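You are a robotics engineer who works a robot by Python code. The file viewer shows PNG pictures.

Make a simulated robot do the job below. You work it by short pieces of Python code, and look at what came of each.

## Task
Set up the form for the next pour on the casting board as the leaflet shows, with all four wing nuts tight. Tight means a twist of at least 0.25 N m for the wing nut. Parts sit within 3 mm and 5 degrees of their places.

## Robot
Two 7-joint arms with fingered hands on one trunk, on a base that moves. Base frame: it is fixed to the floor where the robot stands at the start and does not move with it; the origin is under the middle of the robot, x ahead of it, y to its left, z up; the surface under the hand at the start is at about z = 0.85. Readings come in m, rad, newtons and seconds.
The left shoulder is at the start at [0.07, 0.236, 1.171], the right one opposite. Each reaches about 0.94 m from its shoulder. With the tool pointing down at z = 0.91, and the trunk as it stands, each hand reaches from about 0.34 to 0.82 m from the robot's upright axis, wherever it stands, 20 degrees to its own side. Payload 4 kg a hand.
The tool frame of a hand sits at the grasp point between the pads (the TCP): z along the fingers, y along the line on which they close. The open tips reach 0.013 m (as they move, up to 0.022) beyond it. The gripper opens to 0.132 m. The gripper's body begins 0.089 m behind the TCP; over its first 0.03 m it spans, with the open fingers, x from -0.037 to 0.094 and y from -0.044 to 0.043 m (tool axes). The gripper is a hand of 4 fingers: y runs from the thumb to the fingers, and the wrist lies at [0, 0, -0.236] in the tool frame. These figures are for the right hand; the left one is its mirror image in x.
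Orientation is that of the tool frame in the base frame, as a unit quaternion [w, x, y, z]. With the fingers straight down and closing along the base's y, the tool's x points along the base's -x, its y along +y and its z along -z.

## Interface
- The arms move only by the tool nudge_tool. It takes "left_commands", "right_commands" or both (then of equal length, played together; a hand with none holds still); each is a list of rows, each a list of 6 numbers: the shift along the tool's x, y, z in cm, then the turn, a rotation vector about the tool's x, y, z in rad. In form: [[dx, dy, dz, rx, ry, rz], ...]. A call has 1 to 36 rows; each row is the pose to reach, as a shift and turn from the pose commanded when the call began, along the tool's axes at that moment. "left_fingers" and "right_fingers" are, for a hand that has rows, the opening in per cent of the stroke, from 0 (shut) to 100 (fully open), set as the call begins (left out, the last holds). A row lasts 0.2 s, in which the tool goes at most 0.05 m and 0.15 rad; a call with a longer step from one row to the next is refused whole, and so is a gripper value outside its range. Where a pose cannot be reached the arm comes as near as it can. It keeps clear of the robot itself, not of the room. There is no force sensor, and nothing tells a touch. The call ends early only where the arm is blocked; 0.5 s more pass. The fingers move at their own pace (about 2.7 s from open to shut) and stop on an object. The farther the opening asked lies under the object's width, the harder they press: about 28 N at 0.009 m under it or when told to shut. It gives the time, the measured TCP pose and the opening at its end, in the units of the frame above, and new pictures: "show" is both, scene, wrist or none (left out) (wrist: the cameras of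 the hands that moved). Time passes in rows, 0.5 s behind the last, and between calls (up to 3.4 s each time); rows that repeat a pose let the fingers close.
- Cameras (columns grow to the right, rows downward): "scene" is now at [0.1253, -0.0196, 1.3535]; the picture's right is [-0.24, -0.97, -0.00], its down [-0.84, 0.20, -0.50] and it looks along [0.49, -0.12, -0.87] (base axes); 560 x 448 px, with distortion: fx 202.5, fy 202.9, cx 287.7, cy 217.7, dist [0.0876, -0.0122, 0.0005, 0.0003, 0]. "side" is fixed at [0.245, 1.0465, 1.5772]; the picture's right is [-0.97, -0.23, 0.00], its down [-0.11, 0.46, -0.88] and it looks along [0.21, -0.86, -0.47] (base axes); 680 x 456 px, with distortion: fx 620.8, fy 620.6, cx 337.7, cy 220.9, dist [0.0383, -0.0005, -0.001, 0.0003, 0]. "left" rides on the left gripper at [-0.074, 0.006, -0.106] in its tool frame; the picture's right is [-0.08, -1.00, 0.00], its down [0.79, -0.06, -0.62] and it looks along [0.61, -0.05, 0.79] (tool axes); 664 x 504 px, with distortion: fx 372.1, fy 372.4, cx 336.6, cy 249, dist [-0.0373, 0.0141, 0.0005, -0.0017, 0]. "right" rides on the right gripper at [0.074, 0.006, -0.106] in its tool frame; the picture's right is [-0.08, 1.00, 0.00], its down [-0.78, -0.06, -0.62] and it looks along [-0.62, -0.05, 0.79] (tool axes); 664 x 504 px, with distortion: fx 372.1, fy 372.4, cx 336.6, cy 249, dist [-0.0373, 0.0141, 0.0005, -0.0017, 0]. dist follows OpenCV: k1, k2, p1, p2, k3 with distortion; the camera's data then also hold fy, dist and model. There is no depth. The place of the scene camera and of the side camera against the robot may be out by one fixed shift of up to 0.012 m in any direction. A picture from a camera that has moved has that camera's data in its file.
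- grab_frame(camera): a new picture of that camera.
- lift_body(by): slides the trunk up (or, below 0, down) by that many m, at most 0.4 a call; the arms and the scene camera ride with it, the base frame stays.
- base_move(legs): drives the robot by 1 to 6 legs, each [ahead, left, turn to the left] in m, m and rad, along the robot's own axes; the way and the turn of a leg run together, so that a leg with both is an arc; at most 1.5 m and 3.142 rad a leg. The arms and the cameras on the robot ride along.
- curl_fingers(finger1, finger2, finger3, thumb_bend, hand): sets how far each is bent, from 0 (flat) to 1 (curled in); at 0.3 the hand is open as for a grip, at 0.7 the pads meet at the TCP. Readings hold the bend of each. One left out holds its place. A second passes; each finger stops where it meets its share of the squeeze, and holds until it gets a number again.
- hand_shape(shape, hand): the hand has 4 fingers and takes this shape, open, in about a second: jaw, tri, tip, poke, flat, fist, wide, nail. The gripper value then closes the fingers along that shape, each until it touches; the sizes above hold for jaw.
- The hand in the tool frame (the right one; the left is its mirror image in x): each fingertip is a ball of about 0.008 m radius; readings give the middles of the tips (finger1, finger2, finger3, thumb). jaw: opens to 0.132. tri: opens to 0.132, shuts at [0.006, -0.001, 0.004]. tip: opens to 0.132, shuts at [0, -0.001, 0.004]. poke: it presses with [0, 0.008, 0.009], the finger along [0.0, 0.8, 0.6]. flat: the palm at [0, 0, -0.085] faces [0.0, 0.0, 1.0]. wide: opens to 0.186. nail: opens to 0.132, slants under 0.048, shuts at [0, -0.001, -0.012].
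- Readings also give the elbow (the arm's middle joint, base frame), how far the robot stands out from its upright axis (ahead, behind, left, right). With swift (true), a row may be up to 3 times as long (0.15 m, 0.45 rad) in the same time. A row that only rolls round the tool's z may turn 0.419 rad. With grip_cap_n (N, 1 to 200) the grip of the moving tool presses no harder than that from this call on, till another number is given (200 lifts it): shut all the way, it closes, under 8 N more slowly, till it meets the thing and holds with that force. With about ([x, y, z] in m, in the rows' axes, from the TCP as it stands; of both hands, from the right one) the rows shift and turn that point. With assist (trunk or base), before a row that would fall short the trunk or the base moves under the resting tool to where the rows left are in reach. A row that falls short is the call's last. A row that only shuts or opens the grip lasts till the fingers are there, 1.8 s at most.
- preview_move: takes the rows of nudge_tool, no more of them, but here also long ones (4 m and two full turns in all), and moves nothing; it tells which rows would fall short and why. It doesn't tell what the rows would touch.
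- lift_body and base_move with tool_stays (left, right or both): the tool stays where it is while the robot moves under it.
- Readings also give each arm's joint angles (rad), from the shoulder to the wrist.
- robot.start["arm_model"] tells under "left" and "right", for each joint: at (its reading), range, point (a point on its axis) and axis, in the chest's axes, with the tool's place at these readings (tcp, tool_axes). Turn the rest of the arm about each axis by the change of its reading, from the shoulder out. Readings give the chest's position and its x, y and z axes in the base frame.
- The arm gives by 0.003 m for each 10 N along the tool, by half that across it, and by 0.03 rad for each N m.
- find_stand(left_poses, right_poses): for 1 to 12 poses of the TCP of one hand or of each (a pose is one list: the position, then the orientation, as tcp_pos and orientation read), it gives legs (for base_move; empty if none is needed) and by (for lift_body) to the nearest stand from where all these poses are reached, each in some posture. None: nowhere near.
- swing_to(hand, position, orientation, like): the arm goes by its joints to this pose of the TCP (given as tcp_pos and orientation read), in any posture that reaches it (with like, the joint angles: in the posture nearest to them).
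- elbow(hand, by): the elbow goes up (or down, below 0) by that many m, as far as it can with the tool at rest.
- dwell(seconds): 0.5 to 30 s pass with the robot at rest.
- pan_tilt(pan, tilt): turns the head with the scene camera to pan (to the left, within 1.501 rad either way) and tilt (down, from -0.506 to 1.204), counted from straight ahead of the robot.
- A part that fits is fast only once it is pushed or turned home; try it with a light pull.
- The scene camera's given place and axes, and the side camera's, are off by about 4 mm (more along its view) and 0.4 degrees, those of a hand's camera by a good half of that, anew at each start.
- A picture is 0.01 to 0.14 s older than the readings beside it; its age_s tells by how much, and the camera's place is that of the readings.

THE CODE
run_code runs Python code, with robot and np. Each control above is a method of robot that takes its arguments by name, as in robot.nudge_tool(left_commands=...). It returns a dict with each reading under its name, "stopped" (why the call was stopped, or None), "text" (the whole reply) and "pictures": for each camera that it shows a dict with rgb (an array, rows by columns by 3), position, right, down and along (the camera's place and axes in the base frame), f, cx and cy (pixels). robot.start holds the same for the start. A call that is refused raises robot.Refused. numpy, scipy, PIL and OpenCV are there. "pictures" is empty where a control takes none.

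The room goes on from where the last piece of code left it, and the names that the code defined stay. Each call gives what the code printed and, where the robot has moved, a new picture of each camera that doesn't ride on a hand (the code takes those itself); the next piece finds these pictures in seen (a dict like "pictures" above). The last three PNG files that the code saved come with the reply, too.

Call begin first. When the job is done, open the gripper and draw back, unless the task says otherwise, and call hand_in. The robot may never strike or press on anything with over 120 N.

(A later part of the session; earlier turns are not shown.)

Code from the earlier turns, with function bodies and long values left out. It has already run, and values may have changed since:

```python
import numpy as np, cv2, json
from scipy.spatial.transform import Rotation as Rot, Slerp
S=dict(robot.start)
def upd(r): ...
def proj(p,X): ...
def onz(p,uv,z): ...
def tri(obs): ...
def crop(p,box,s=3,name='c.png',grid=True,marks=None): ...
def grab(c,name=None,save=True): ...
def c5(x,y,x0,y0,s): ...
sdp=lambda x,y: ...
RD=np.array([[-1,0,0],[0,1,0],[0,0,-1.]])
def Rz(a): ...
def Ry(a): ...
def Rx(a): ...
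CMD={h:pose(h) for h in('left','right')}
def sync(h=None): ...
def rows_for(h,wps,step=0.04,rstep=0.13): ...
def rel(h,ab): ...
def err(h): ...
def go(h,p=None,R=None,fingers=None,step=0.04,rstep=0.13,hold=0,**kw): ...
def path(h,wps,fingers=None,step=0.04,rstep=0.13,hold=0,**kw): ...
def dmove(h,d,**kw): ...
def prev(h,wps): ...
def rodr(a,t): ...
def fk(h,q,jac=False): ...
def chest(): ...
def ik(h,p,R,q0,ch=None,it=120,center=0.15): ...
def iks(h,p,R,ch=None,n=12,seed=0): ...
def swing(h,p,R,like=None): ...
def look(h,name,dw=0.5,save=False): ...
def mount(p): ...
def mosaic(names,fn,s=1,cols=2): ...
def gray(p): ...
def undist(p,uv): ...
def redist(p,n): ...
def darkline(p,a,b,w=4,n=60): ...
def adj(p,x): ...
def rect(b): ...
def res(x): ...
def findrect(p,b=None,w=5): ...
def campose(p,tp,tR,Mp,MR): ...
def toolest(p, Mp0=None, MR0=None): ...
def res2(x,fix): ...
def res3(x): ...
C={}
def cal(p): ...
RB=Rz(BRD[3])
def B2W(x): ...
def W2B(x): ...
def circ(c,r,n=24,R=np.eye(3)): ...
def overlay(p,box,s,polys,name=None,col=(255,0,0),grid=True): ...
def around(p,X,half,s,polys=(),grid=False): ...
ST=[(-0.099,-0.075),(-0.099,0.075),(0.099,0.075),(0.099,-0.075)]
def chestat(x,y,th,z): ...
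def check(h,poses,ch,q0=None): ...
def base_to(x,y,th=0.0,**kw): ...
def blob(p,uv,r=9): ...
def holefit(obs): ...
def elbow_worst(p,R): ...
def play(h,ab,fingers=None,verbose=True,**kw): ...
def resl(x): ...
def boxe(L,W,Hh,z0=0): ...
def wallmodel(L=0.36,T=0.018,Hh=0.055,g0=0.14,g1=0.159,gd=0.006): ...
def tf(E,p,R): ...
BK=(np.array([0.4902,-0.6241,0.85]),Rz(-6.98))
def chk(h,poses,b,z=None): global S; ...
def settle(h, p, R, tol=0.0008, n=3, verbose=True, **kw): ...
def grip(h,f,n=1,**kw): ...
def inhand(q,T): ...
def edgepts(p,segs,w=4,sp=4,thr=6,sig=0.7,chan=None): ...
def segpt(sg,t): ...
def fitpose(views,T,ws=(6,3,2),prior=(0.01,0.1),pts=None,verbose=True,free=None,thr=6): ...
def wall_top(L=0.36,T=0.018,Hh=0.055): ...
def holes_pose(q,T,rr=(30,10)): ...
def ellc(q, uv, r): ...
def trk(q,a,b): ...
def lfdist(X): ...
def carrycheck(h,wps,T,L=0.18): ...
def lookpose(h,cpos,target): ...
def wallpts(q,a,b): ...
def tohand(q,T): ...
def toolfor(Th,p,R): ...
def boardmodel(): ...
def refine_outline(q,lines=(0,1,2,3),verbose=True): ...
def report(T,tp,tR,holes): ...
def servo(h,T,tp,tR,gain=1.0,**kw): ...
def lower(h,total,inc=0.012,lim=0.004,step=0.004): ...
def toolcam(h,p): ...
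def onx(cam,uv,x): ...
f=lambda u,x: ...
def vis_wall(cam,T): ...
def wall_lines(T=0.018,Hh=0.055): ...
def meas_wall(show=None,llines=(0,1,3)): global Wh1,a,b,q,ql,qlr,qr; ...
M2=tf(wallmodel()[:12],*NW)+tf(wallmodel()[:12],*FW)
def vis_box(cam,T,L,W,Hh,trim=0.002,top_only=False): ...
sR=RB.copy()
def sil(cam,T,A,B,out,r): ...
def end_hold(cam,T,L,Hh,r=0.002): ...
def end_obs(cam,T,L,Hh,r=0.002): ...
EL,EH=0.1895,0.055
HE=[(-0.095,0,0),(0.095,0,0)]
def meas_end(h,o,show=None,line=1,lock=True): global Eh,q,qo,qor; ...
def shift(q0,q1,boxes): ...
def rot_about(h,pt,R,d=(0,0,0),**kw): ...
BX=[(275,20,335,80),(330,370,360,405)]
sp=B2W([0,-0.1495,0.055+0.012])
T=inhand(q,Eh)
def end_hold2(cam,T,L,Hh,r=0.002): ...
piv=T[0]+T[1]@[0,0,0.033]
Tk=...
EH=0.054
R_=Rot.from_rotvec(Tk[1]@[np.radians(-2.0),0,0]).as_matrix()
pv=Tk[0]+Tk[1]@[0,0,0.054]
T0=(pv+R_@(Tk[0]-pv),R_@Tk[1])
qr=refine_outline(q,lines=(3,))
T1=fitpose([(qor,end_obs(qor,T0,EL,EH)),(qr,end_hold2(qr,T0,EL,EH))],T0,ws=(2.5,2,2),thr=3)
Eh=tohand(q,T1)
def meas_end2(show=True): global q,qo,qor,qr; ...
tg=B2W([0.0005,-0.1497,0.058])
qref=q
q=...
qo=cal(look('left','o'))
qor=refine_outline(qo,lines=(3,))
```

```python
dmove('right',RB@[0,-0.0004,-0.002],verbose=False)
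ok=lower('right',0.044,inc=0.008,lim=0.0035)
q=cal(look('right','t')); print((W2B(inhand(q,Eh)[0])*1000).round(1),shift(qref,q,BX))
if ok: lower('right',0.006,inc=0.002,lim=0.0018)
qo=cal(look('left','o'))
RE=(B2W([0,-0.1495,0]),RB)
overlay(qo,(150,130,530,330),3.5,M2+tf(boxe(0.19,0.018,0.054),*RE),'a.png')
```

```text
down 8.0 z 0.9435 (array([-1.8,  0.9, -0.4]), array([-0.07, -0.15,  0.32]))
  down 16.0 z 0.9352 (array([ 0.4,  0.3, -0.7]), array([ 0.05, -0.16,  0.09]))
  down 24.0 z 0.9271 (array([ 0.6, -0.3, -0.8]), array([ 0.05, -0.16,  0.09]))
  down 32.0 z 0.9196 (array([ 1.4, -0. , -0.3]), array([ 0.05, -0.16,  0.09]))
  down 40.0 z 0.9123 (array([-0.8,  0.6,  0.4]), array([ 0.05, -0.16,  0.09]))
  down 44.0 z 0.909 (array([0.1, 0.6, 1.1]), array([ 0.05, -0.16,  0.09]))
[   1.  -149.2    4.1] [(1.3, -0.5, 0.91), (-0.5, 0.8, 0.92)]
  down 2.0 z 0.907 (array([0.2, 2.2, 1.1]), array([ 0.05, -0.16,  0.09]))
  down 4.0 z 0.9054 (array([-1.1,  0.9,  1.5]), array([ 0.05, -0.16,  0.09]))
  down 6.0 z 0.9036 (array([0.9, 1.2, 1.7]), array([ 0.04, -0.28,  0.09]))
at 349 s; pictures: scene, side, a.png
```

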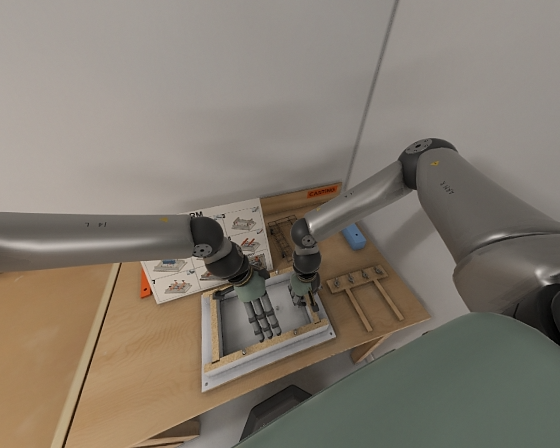

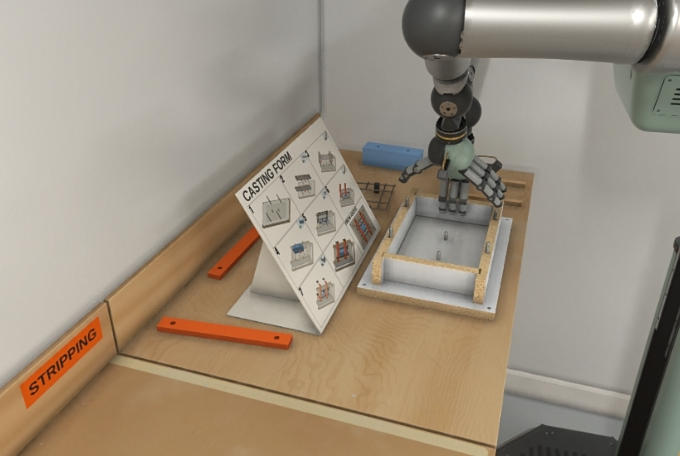

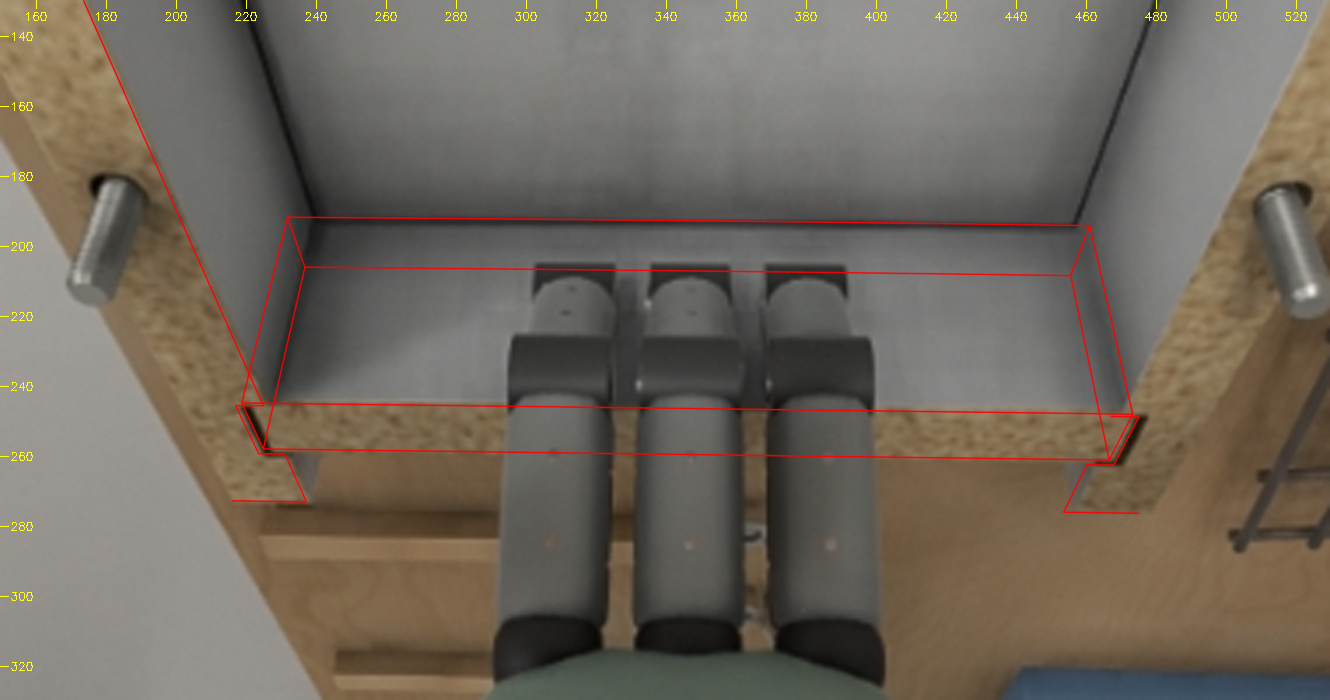

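```python
grip('right',28,n=3); dmove('right',[0,0,0.11],step=0.02)
qo=cal(look('left','o')); crop(qo,(150,130,530,330),3,'b.png')
go('left',(0.33,0.12,1.10),Rz(90)@Ry(10)@RD)
gR=BK[1]@RD; gp=BK[0]+[0,0,0.035]+gR@[0,0.001,0]
poses=[((0.40,-0.40,1.03),gR),(gp+[0,0,0.10],gR),(gp,gR),((0.47,-0.50,1.0),gR),((0.40,-0.38,1.03),Rz(30)@RD),(B2W([0,0,0.13]),Rz(85)@RD),(B2W([0,0,0.035]),Rz(85)@RD)]
for b_ in [S['robot x, y, heading'],(-0.07,-0.10,0),(-0.05,-0.08,0)]: chk('right',poses,b_)
prev('right',poses[:3])
```

```text
grip None 0.0381 [0.59, 0.59, 0.59, 0.58] [[23.1, 27.5, 5.0], [0.1, 27.1, 5.3], [-23.2, 26.3, 4.7], [-0.4, -28.7, 3.2]] (array([ 0.7,  0.2, -0.9]), array([ 0.05, -0.16,  0.2 ]))
right at [0.2863, -0.2925, 1.0108] err [-2.4  0.4 -1.1] [ 0.05 -0.16  0.2 ] w 0.0381 t 351.9
left at [0.3307, 0.1241, 1.0985] err [ 0.7  4.1 -1.5] [-0.3   0.07 -0.09] w 0.1858 t 354.5
[-0.098, -0.0985, 0.003] [(0.2, 1.8, 1.0), (0.23, 0.9, 0.2), (0.35, 0.5, 0.0), (0.23, 1.4, 0.6), (0.21, 1.8, 0.4), (0.3, 2.0, 0.2), (0.29, 1.8, -0.0)] [-0.6, -0.57, -0.49, -0.59, -0.59, -0.44, -0.43]
(-0.07, -0.1, 0) [(0.19, 1.9, 1.1), (0.24, 1.1, 0.2), (0.34, 0.8, 0.1), (0.22, 1.5, 0.6), (0.21, 1.9, 0.5), (0.3, 2.1, 0.3), (0.28, 1.9, 0.1)] [-0.61, -0.6, -0.54, -0.6, -0.6, -0.45, -0.44]
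(-0.05, -0.08, 0) [(0.18, 2.0, 1.0), (0.24, 1.1, 0.2), (0.35, 0.8, 0.1), (0.22, 1.5, 0.6), (0.19, 2.0, 0.5), (0.29, 2.2, 0.3), (0.28, 1.9, 0.1)] [-0.61, -0.59, -0.54, -0.6, -0.6, -0.45, -0.44]
every row is in reach
right fingertips at the last pose, as now bent (base frame): [[0.471, -0.593, 0.879], [0.494, -0.595, 0.879], [0.517, -0.599, 0.879], [0.487, -0.651, 0.881]]
at 354 s; pictures: scene, side, b.png
```

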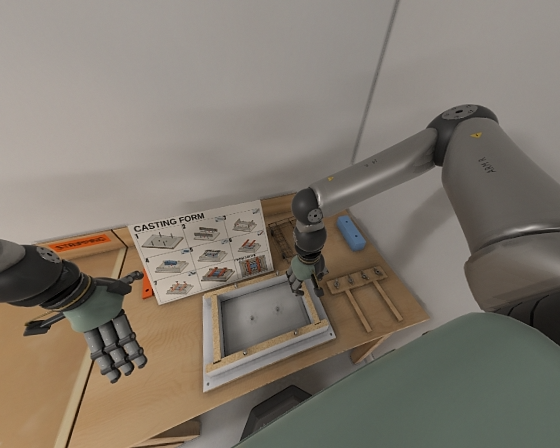

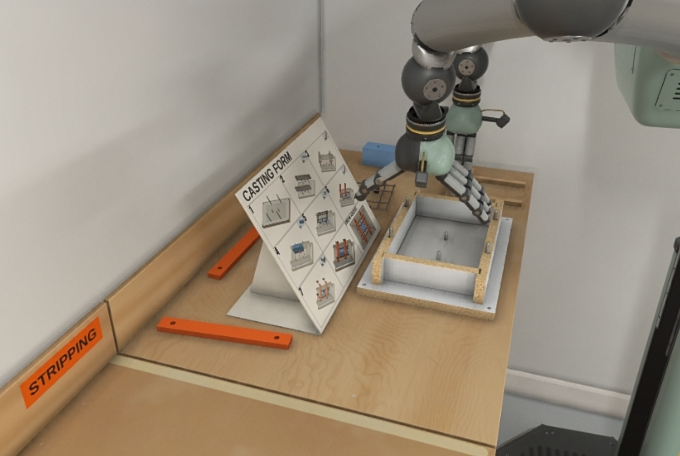

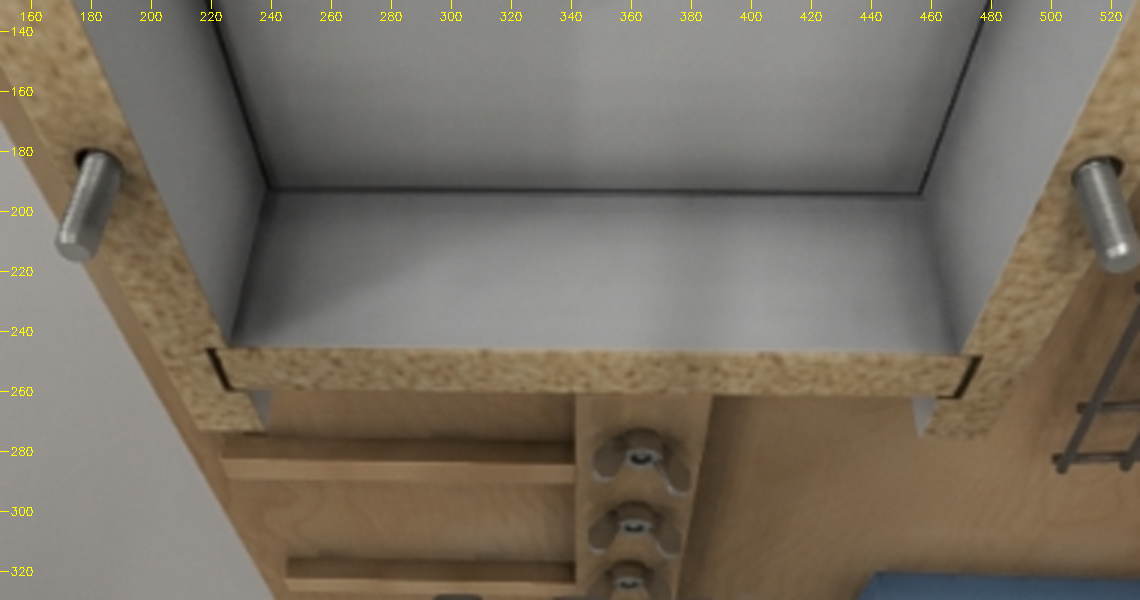

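```python
base_to(-0.07,-0.095)
path('right',[((0.42,-0.42,1.02),gR),((0.47,-0.52,1.0),gR),(gp+[0,0,0.09],gR),(gp+[0,0,0.055],gR)],fingers=52)
print(S['right_elbow'])
q=settle('right',gp+[0,0,0.055],gR,tol=0.0012,n=2); C['m1']=q
BKM=boxe(0.17,0.05,0.055)+[circ((x,0,0.055),0.0046) for x in(-0.045,0.045)]
overlay(q,(0,0,664,504),2,tf(BKM,*BK),'a.png')
```

```text
base None [-0.0727, -0.0927, 0.001] [0.3156, -0.2875, 1.0101] [0.3587, 0.1267, 1.0979]
right at [0.4888, -0.6244, 0.9373] err [-1.5 -1.3 -2.7] [ 0.12  0.11 -0.13] w 0.0674 t 359.8
[0.2365, -0.5809, 1.3885]
 settle [0.5 1.2 2.6] [-0.01 -0.14  0.11]
 settle [-0.7  1.6  0.5] [-0.1  -0.17  0.18]
 settle [-0.7 -0.4 -1.3] [0.04 0.3  0.16]
at 362 s; pictures: scene, side, a.png
```

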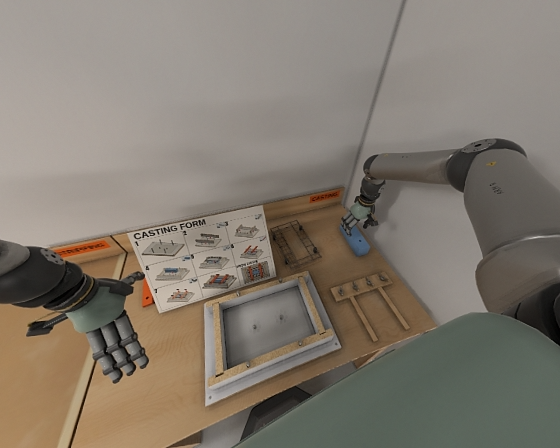

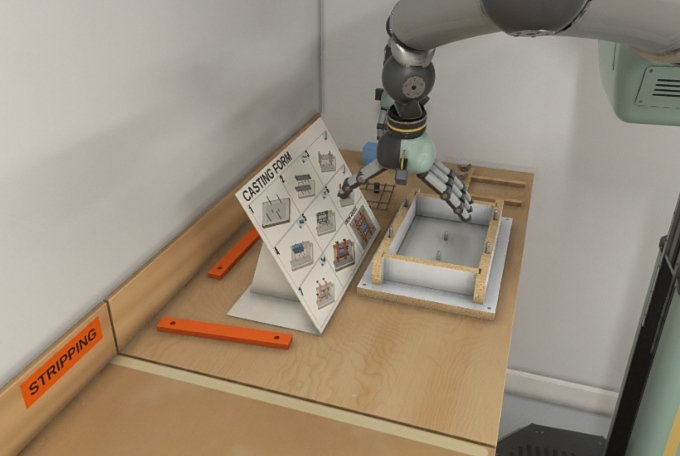

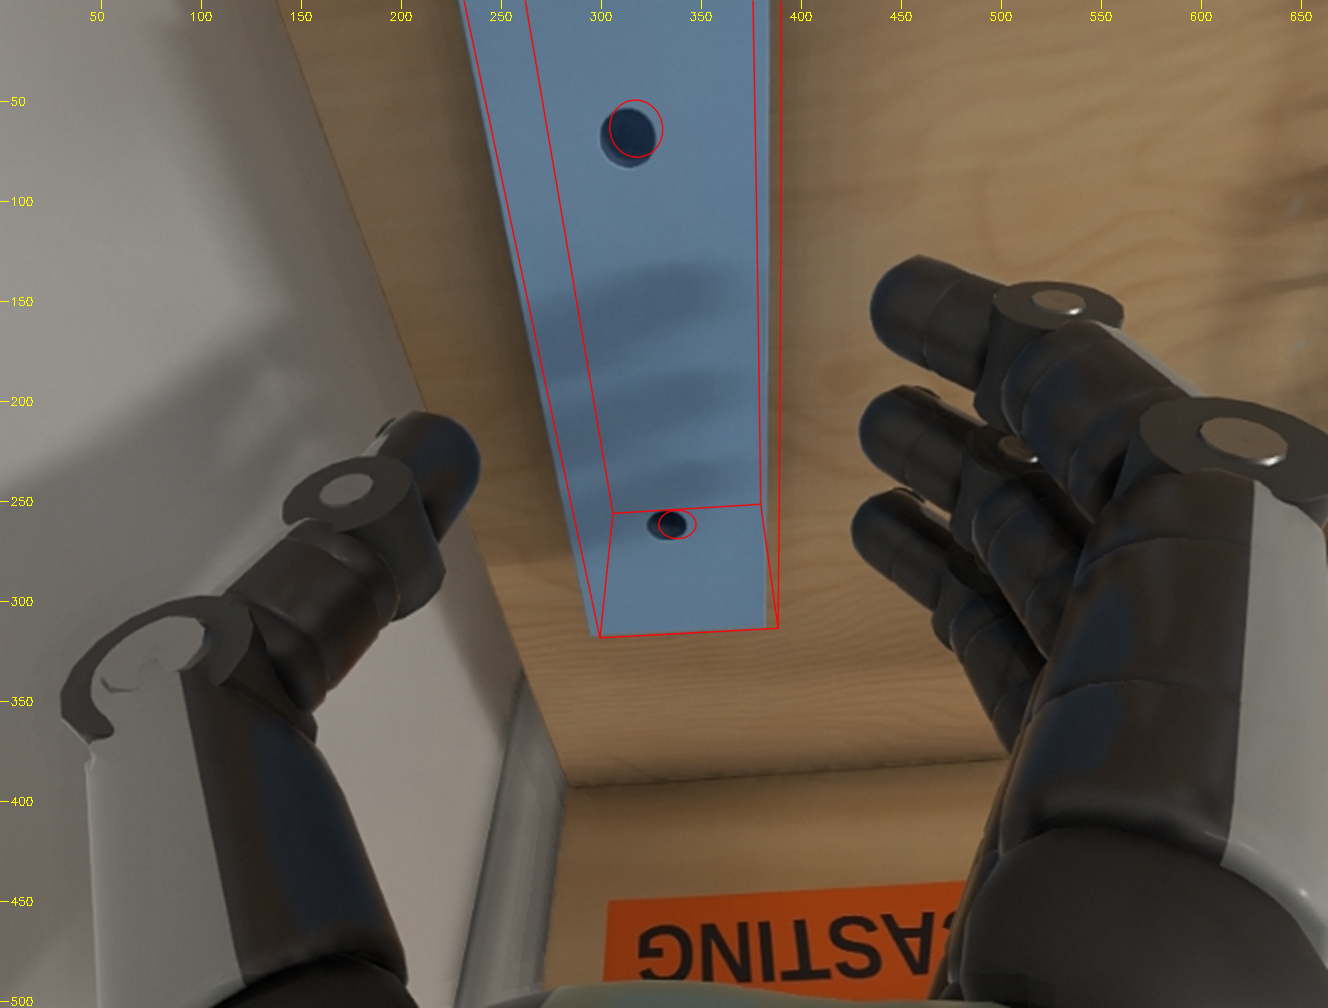

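```python
a,_=ellc(q,(313,68),(14,15)); b,_=ellc(q,(333,262),(10,7.5))
X=onz(q,[a,b],0.9045); d=X[1]-X[0]; print(X,np.linalg.norm(d))
BK=(np.r_[X.mean(0)[:2],0.85],Rz(np.degrees(np.arctan2(d[1],d[0]))))
gR2=BK[1]@RD; gp2=BK[0]+[0,0,0.035]+gR2@[0,0.001,0]
off=CMD['right'][0]-q['tp']
go('right',gp2+off+[0,0,0.03],gR2@gR.T@CMD['right'][1],step=0.012); dmove('right',[0,0,-0.03],step=0.01)
gR,gp=gR2,gp2
q=cal(look('right','m2')); print(q['tp']-gp)
grip('right',0,n=2); q=C['m2']=cal(look('right','m2'))
a,b=proj(q,[BK[0]+BK[1]@[x,0,0.0545] for x in(-0.045,0.045)])
def trk2(q,a,b):
    a,ra=ellc(q,a,(21,22)); b,rb=ellc(q,b,(12,7)); print('tcp z',q['tp'][2].round(4),a.round(1),np.round(ra,1),b.round(1),np.round(rb,1),S['right_gripper_width']); return a,b
a,b=trk2(q,a,b); a0,b0=a,b
for i in range(3):
    dmove('right',[0,0,0.005],verbose=False); q=cal(look('right','t')); a,b=trk2(q,a,b)
crop(q,(0,0,664,504),1.5,'a.png',marks=[a,b])
```

```text
[[ 0.4467 -0.6204  0.9045]
 [ 0.535  -0.6323  0.9045]] 0.08905265634543201
right at [0.4899, -0.6261, 0.9169] err [-0.3 -2.7  0.7] [ 0.09  0.25 -0.14] w 0.0674 t 363.5
right at [0.4885, -0.626, 0.8872] err [-1.7 -2.6  1. ] [ 0.09  0.25 -0.14] w 0.0674 t 364.4
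[-0.0019 -0.0011  0.0027]
grip None 0.0453 [0.57, 0.57, 0.57, 0.56] [[23.1, 30.1, 5.2], [-0.2, 29.6, 5.1], [-22.6, 30.0, 5.0], [-0.4, -31.0, 2.6]] (array([-1.7, -3. ,  0.9]), array([ 0.19,  0.12, -0.14]))
tcp z 0.8874 [318.2 126.1] [20.5 19.5] [343.7 355.3] [12.5  7.5] 0.0455
tcp z 0.8902 [318.6 126.1] [20.  19.5] [344. 355.] [12.7  7.3] 0.0455
tcp z 0.896 [318.5 126. ] [20.  19.6] [344. 355.] [12.7  7.3] 0.0455
tcp z 0.8993 [318.5 126. ] [20.1 19.6] [344. 355.] [12.5  7.2] 0.0455
at 371 s; pictures: scene, side, a.png
```

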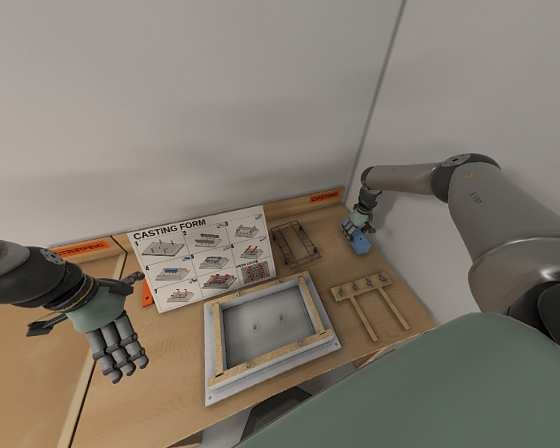

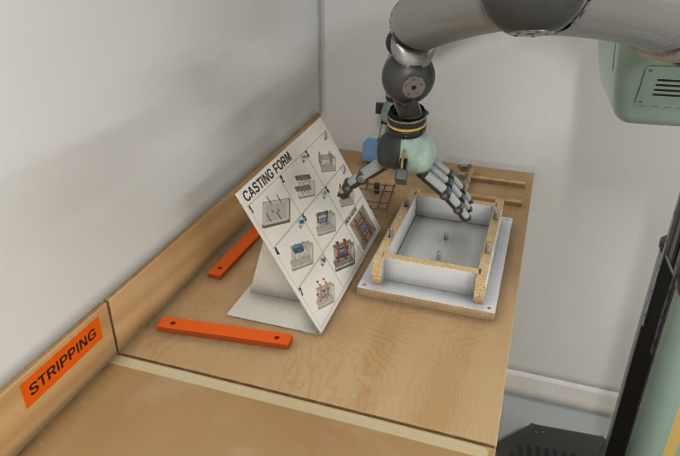

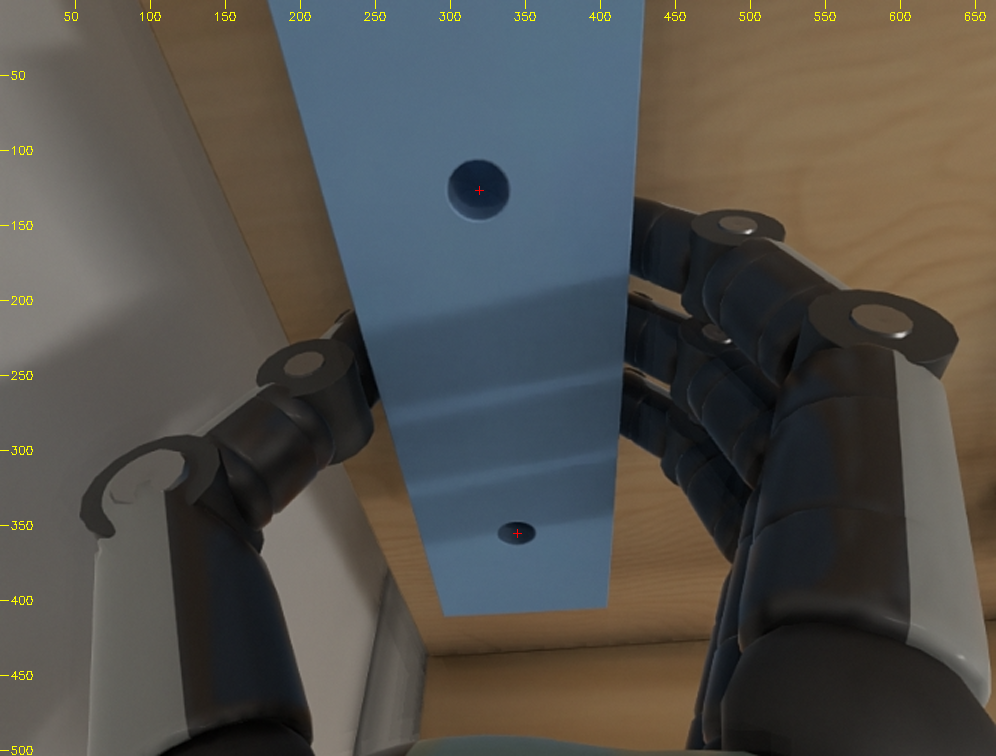

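```python
BH=0.0545
def blkpts(q,a,b): return [(q,(-0.045,0,BH),a),(q,(0.045,0,BH),b)]
T=fitpose([],BK,ws=(1,),pts=blkpts(C['m2'],a0,b0),prior=(0.005,0.005,0.0008,0.0005,0.0005,0.05)); Bh=tohand(C['m2'],T); print(Bh[0])
bR=RB@Rz(90); bp=B2W([0,0,0.035]); tp_,tR_=toolfor(Bh,bp,bR)
wps=[(gp+[0,0,0.07],gR),((0.48,-0.52,1.0),gR),((0.41,-0.39,1.03),Rz(20)@RD),((0.32,-0.2,1.03),tR_),(tp_+[0,0,0.08],tR_)]
carrycheck('right',wps,Bh,L=0.09)
go('left',(0.34,0.17,1.10),Rz(90)@Ry(10)@RD)
path('right',wps,step=0.025,rstep=0.09)
go('right',tp_,tR_,step=0.015)
lp,lR=lookpose('left',np.array([0.375,0.06,1.09]),B2W([0,0.06,0.03])); print(lp,Rot.from_matrix(lR@RD.T).as_euler('ZYX',degrees=True)); prev('left',[(lp,lR)])
q=cal(look('right','t')); a,b=trk2(q,a,b)
```

```text
fit n 4 med 0.01 d [ 0.7 -0.  -0.8] [0.   0.   0.07] sd [0.08 0.05 0.12] [0.03 0.03 0.05]
[-0.0022  0.0003  0.0382]
leaflet 0.07001910672276149 elbow -0.6012326340717943
left at [0.3364, 0.1703, 1.1014] err [-3.6  0.3  1.4] [-0.06 -0.01 -0.08] w 0.1858 t 372.8
right at [0.3027, -0.1539, 1.0207] err [ 0.1 -5.  -0.5] [ 0.07 -0.13  0.08] w 0.0448 t 380.2
right at [0.3021, -0.1513, 0.9421] err [-0.5 -2.4  0.9] [ 0.07 -0.13  0.08] w 0.0448 t 382.0
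[ 0.3419 -0.0084  0.9876] [60.837   2.0821  0.    ]
every row is in reach
left fingertips at the last pose, as now bent (base frame): [[0.263, 0.06, 1.0], [0.252, 0.039, 1.001], [0.241, 0.019, 1.001], [0.431, -0.061, 1.004]]
tcp z 0.9424 [316.  128.1] [20.5 19.6] [342.6 354.5] [12.2  7.5] 0.0448
at 382 s; pictures: scene, side
```

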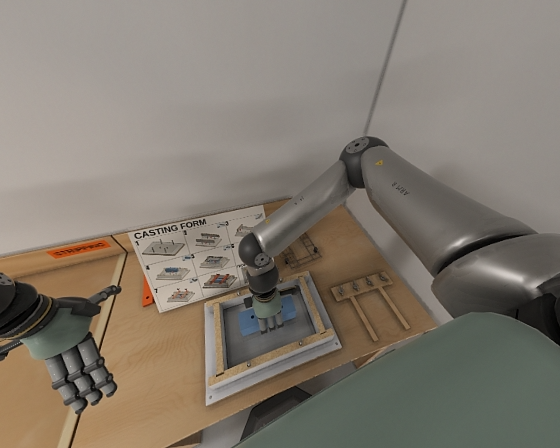

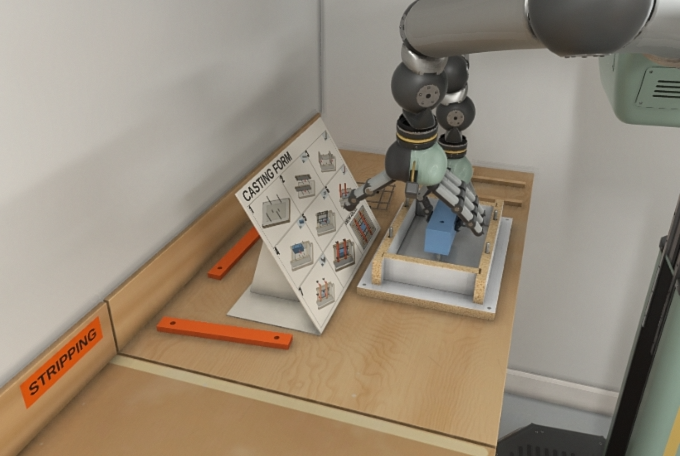

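```python
lp,lR=lookpose('left',np.array([0.385,0.075,1.08]),B2W([0,0.06,0.03]))
go('left',lp,lR,step=0.03)
qo=cal(look('left','o',dw=1)); q=cal(look('right','t')); a,b=trk2(q,a,b)
T=inhand(q,Bh)
DW=[circ(B2W([0,y,z]),0.004) for y in(-0.045,0.045) for z in(0,0.02)]
STT=[circ(B2W([x,y,0.078]),0.0033) for x,y in ST]
overlay(qo,(130,60,580,420),2.8,tf(BKM,*T)+DW+STT+boardmodel()[:4],'a.png')
overlay(q,(0,0,664,504),1.6,tf(BKM,*T)+STT+boardmodel()[:4],'b.png')
```

```text
left at [0.3461, -0.0022, 0.9835] err [-0.8 -2.6 -0.3] [0.1  0.22 0.01] w 0.1858 t 384.3
tcp z 0.9432 [316.2 128.3] [20.6 20.1] [342.6 354.5] [12.2  7.7] 0.0448
at 386 s; pictures: scene, side, a.png, b.png
```

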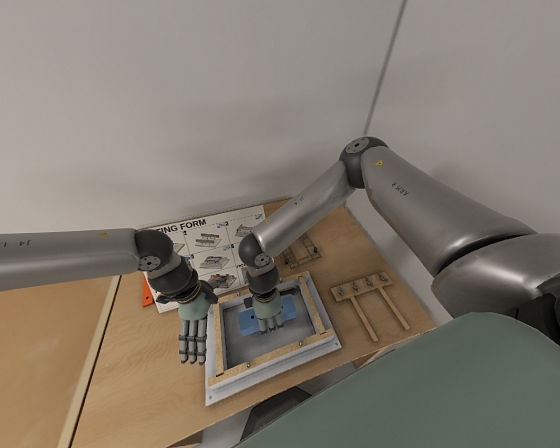

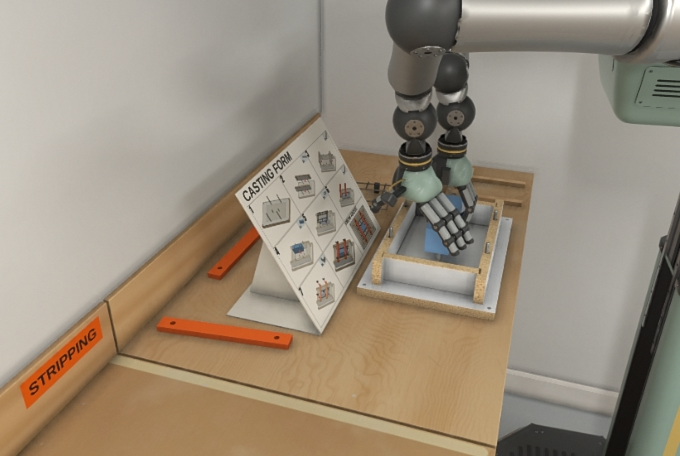

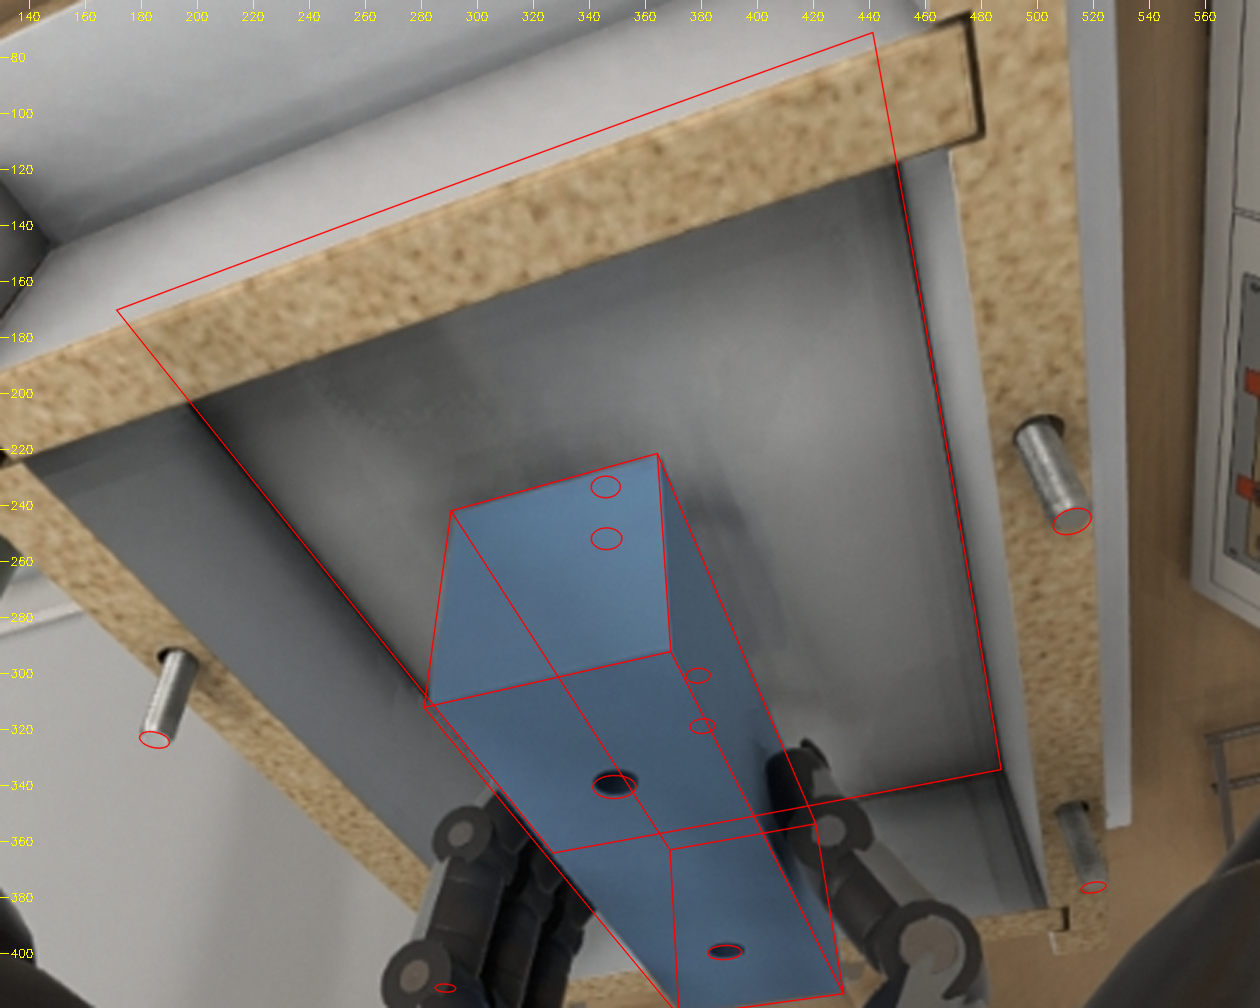

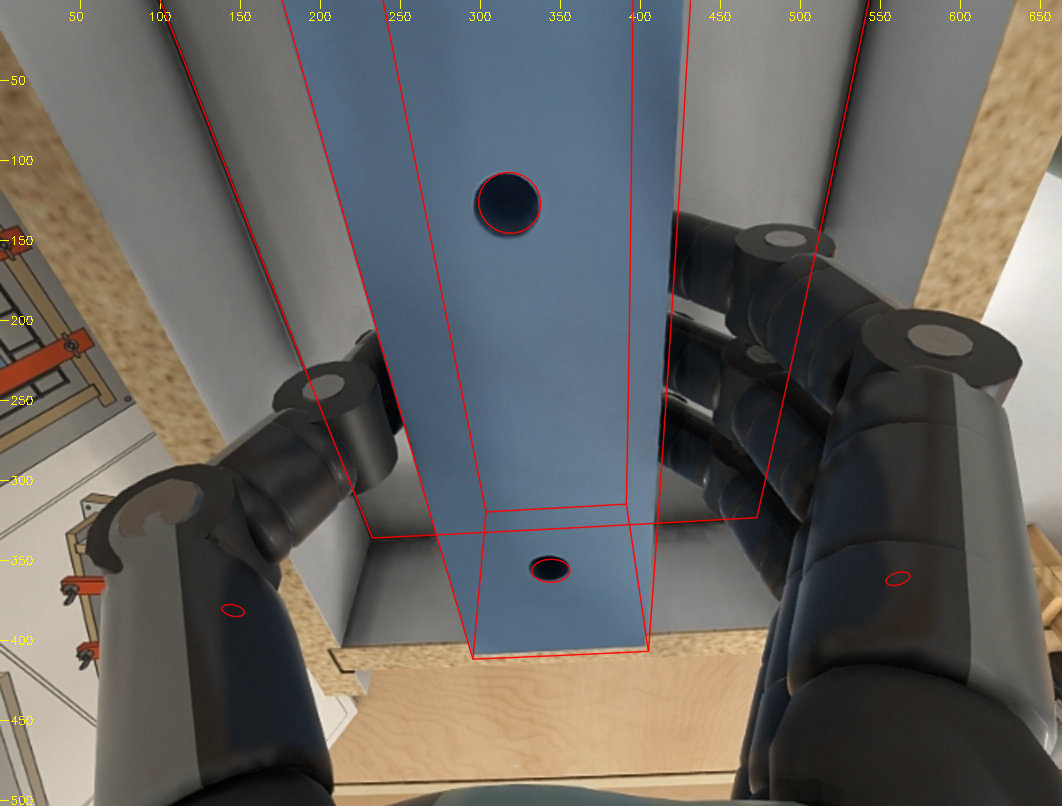

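```python
def blk_obs():
    a_,b_=0.085,0.025
    return [np.array(e,float) for e in ([[a_,-b_+.002,0],[a_,b_-.002,0]],[[a_,-b_+.002,BH],[a_,b_-.002,BH]],[[a_,b_,.003],[a_,b_,BH-.003]],[[a_,-b_,.003],[a_,-b_,BH-.003]],[[0.0,-b_,0],[a_-.003,-b_,0]],[[0.02,b_,BH],[a_-.003,b_,BH]])]
HB=[(-0.045,0,0),(0.045,0,0)]
def meas_blk(new=True):
    global q,qo,a,b,Bh
    if new: qo=cal(look('left','o',dw=0.7)); q=cal(look('right','t')); a,_=ellc(q,a,(20,20)); b,_=ellc(q,b,(12,7.5))
    T=inhand(q,Bh)
    T=fitpose([(qo,blk_obs())],T,ws=(3,2),pts=blkpts(q,a,b),thr=3,prior=(0.002,0.002,0.002,0.01,0.01,0.02))
    print(' px',a.round(1),b.round(1),err('right')); return T
T=meas_blk(False); report(T,bp,bR,HB); Bh=tohand(q,T)
tg=B2W([0,0,0.0245]); servo('right',T,tg,bR)
for i in range(4):
    T2=meas_blk(); report(T2,tg,bR,HB)
    e=max(np.linalg.norm((T2[0]+T2[1]@h-tg-bR@np.array(h))[:2]) for h in HB)
    if e<0.0007 or i==3: break
    servo('right',T2,tg,bR,gain=0.7)
a0,b0=a,b
for i in range(5):
    dmove('right',[0,0,-0.002],verbose=False); T2=meas_blk(); report(T2,B2W([0,0,0]),bR,HB)
    if np.abs(b-b0).max()>2 or np.abs(a-a0).max()>3 or err('right')[0][2]>2.6: break
```

```text
fit n 103 med 0.2 d [-1.2 -0.5  0.6] [-0.1   0.83  0.02] sd [0.13 0.11 0.14] [0.13 0.12 0.06]
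 px [316.2 128.3] [342.6 354.5] (array([-1.1, -2.9,  3.1]), array([ 0.07, -0.13, -0.08]))
 centre err (board axes) mm [ 0.55 -3.71  2.61] rot [-0.66 -0.2  -0.02]  holes [[0.53, -3.71, 3.13], [0.56, -3.72, 2.08]]
fit n 101 med 0.23 d [-0.3 -0.2  0.2] [-0.17  0.01 -0.06] sd [0.13 0.11 0.14] [0.12 0.12 0.06]
 px [316.3 128.3] [342.5 354.5] (array([-0.3, -1.2,  2.2]), array([ 0.3 ,  0.09, -0.1 ]))
 centre err (board axes) mm [0.24 1.15 0.04] rot [-0.03  0.   -0.21]  holes [[0.07, 1.15, 0.06], [0.4, 1.15, 0.02]]
fit n 94 med 0.24 d [-0.1 -0.5  0.1] [-0.51  0.07 -0.09] sd [0.16 0.11 0.21] [0.14 0.13 0.05]
 px [316.2 128.3] [342.5 354.4] (array([-1.3, -1.7,  2.9]), array([ 0.28,  0.09, -0.25]))
 centre err (board axes) mm [-0.06  0.45  0.5 ] rot [-0.08 -0.34 -0.24]  holes [[-0.25, 0.45, 0.57], [0.13, 0.45, 0.44]]
fit n 86 med 0.2 d [ 0.2 -0.7 -0.1] [-0.39  0.24 -0.03] sd [0.16 0.1  0.12] [0.12 0.11 0.04]
 px [314.8 128.9] [341.8 354.3] (array([-1.2, -2.4,  2. ]), array([ 0.12,  0.1 , -0.25]))
 centre err (board axes) mm [ 0.13  0.72 22.63] rot [-0.3  -0.17 -0.16]  holes [[0.0, 0.72, 22.87], [0.25, 0.72, 22.39]]
fit n 49 med 0.22 d [ 0.  -1.1  0.3] [-0.7   0.31 -0.19] sd [0.2  0.35 0.11] [0.49 0.14 0.17]
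 px [314.8 128.9] [341.8 354.3] (array([-1.6, -2.6,  2.2]), array([ 0.12,  0.1 , -0.25]))
 centre err (board axes) mm [-0.67  0.3  20.91] rot [-0.35 -0.49 -0.31]  holes [[-0.92, 0.3, 21.18], [-0.43, 0.29, 20.64]]
fit n 101 med 0.24 d [ 0.3 -0.2 -0.4] [ 0.23  0.08 -0.01] sd [0.13 0.1  0.13] [0.12 0.12 0.05]
 px [314.7 129. ] [341.7 354.2] (array([-1. , -2. ,  1.6]), array([ 0.12,  0.1 , -0.25]))
 centre err (board axes) mm [-0.23 -0.14 17.82] rot [-0.17  0.36 -0.14]  holes [[-0.34, -0.14, 17.95], [-0.11, -0.14, 17.69]]
fit n 101 med 0.23 d [-0.3 -0.2 -0.2] [ 0.25  0.39 -0.03] sd [0.13 0.11 0.14] [0.12 0.12 0.05]
 px [314.5 129.8] [341.5 353.7] (array([-0.5, -1.9,  0.9]), array([ 0.12,  0.1 , -0.25]))
 centre err (board axes) mm [ 0.05 -0.21 15.39] rot [-0.58  0.45 -0.08]  holes [[-0.0, -0.21, 15.84], [0.11, -0.22, 14.94]]
fit n 79 med 0.29 d [ 0.1 -1.   0.1] [-0.46  0.33 -0.19] sd [0.18 0.14 0.12] [0.19 0.13 0.07]
 px [314.3 129.1] [341.6 354.2] (array([-2.4, -2.1,  0.4]), array([ 0.12,  0.1 , -0.25]))
 centre err (board axes) mm [-0.43 -0.09 13.27] rot [-0.39 -0.25 -0.3 ]  holes [[-0.66, -0.08, 13.57], [-0.19, -0.09, 12.97]]
at 399 s; pictures: scene, side
```

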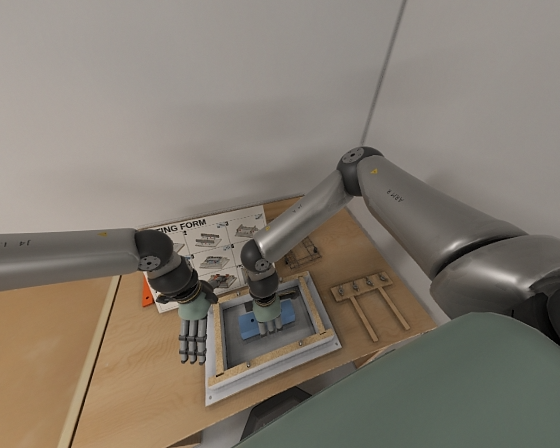

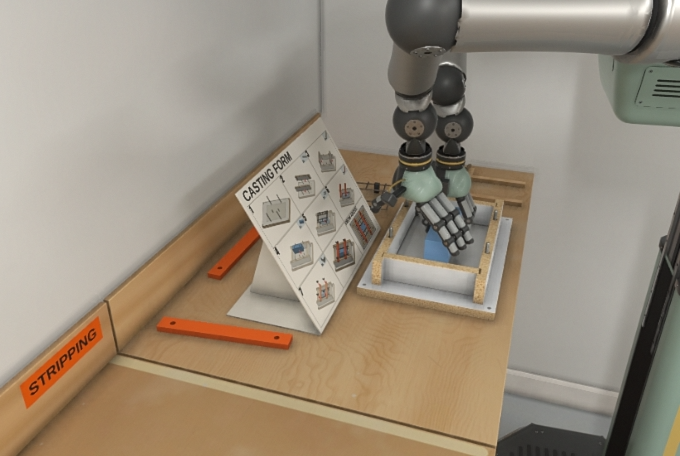

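```python
lower('right',0.018,inc=0.003,lim=0.003)
T2=meas_blk(); report(T2,B2W([0,0,0]),bR,HB)
grip('right',50,n=3); dmove('right',[0,0,0.12],step=0.02)
qo=cal(look('left','o')); BF=(B2W([0,0,0]),bR)
overlay(qo,(130,60,580,420),2.5,tf(BKM,*BF)+STT,'a.png')
go('left',(0.34,0.20,1.10),Rz(90)@Ry(10)@RD)
upd(robot.hand_shape(shape='wide',hand='right'))
go('right',(0.40,-0.36,1.05),Rz(0)@RD)
go('right',(0.50,-0.38,1.02),Rz(0)@Ry(20)@RD); C['c1']=cal(look('right','c1'))
go('right',(0.55,-0.48,1.0),Rz(80)@Ry(10)@RD); C['c2']=cal(look('right','c2'))
mosaic(['c1','c2'],'b.png')
```

```text
down 3.0 z 0.9157 (array([-0.6, -3. ,  0.6]), array([ 0.12,  0.1 , -0.25]))
  down 6.0 z 0.9124 (array([-3.2, -2.1,  0.3]), array([ 0.12,  0.1 , -0.25]))
  down 9.0 z 0.9092 (array([-0.9, -2.7,  0.1]), array([ 0.12,  0.1 , -0.33]))
  down 12.0 z 0.9078 (array([-1.5, -2.1,  1.7]), array([ 0.12,  0.1 , -0.33]))
  down 15.0 z 0.9053 (array([-0.4, -1.5,  2.2]), array([ 0.04,  0.02, -0.33]))
  down 18.0 z 0.9048 (array([-0.6, -1.4,  4.7]), array([ 0.02, -0.3 , -0.25]))
  resistance
fit n 87 med 0.3 d [-0.6 -0.   0.7] [ 0.6   0.01 -0.12] sd [0.16 0.14 0.16] [0.17 0.15 0.05]
 px [313.5 129.6] [341.  355.2] (array([-0.6, -1.4,  4.7]), array([ 0.02, -0.3 , -0.25]))
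 centre err (board axes) mm [-0.21 -0.14  0.03] rot [-0.12  0.44 -0.19]  holes [[-0.36, -0.14, 0.12], [-0.06, -0.14, -0.07]]
grip None 0.0665 [0.5, 0.5, 0.5, 0.5] [[23.2, 40.8, 5.7], [0.3, 41.1, 6.2], [-23.4, 40.7, 6.2], [-0.1, -43.1, 3.0]] (array([-1.1, -2. ,  2. ]), array([ 0.12,  0.1 , -0.08]))
right at [0.2994, -0.1499, 1.0222] err [-2.9 -3.5  2.1] [ 0.12  0.1  -0.08] w 0.0664 t 406.2
left at [0.3391, 0.1986, 1.096] err [-0.9 -1.4 -4. ] [ 0.02  0.06 -0.25] w 0.1858 t 409.0
right at [0.3993, -0.3631, 1.0487] err [-0.7 -3.1 -1.3] [ 0.34  0.11 -0.46] w 0.1845 t 412.9
right at [0.497, -0.3822, 1.0213] err [-3.  -2.2  1.3] [0.02 0.04 0.11] w 0.1845 t 414.3
right at [0.5473, -0.4829, 1.0011] err [-2.7 -2.9  1.1] [-0.03 -0.15 -0.17] w 0.1845 t 417.5
at 418 s; pictures: scene, side, a.png, b.png
```

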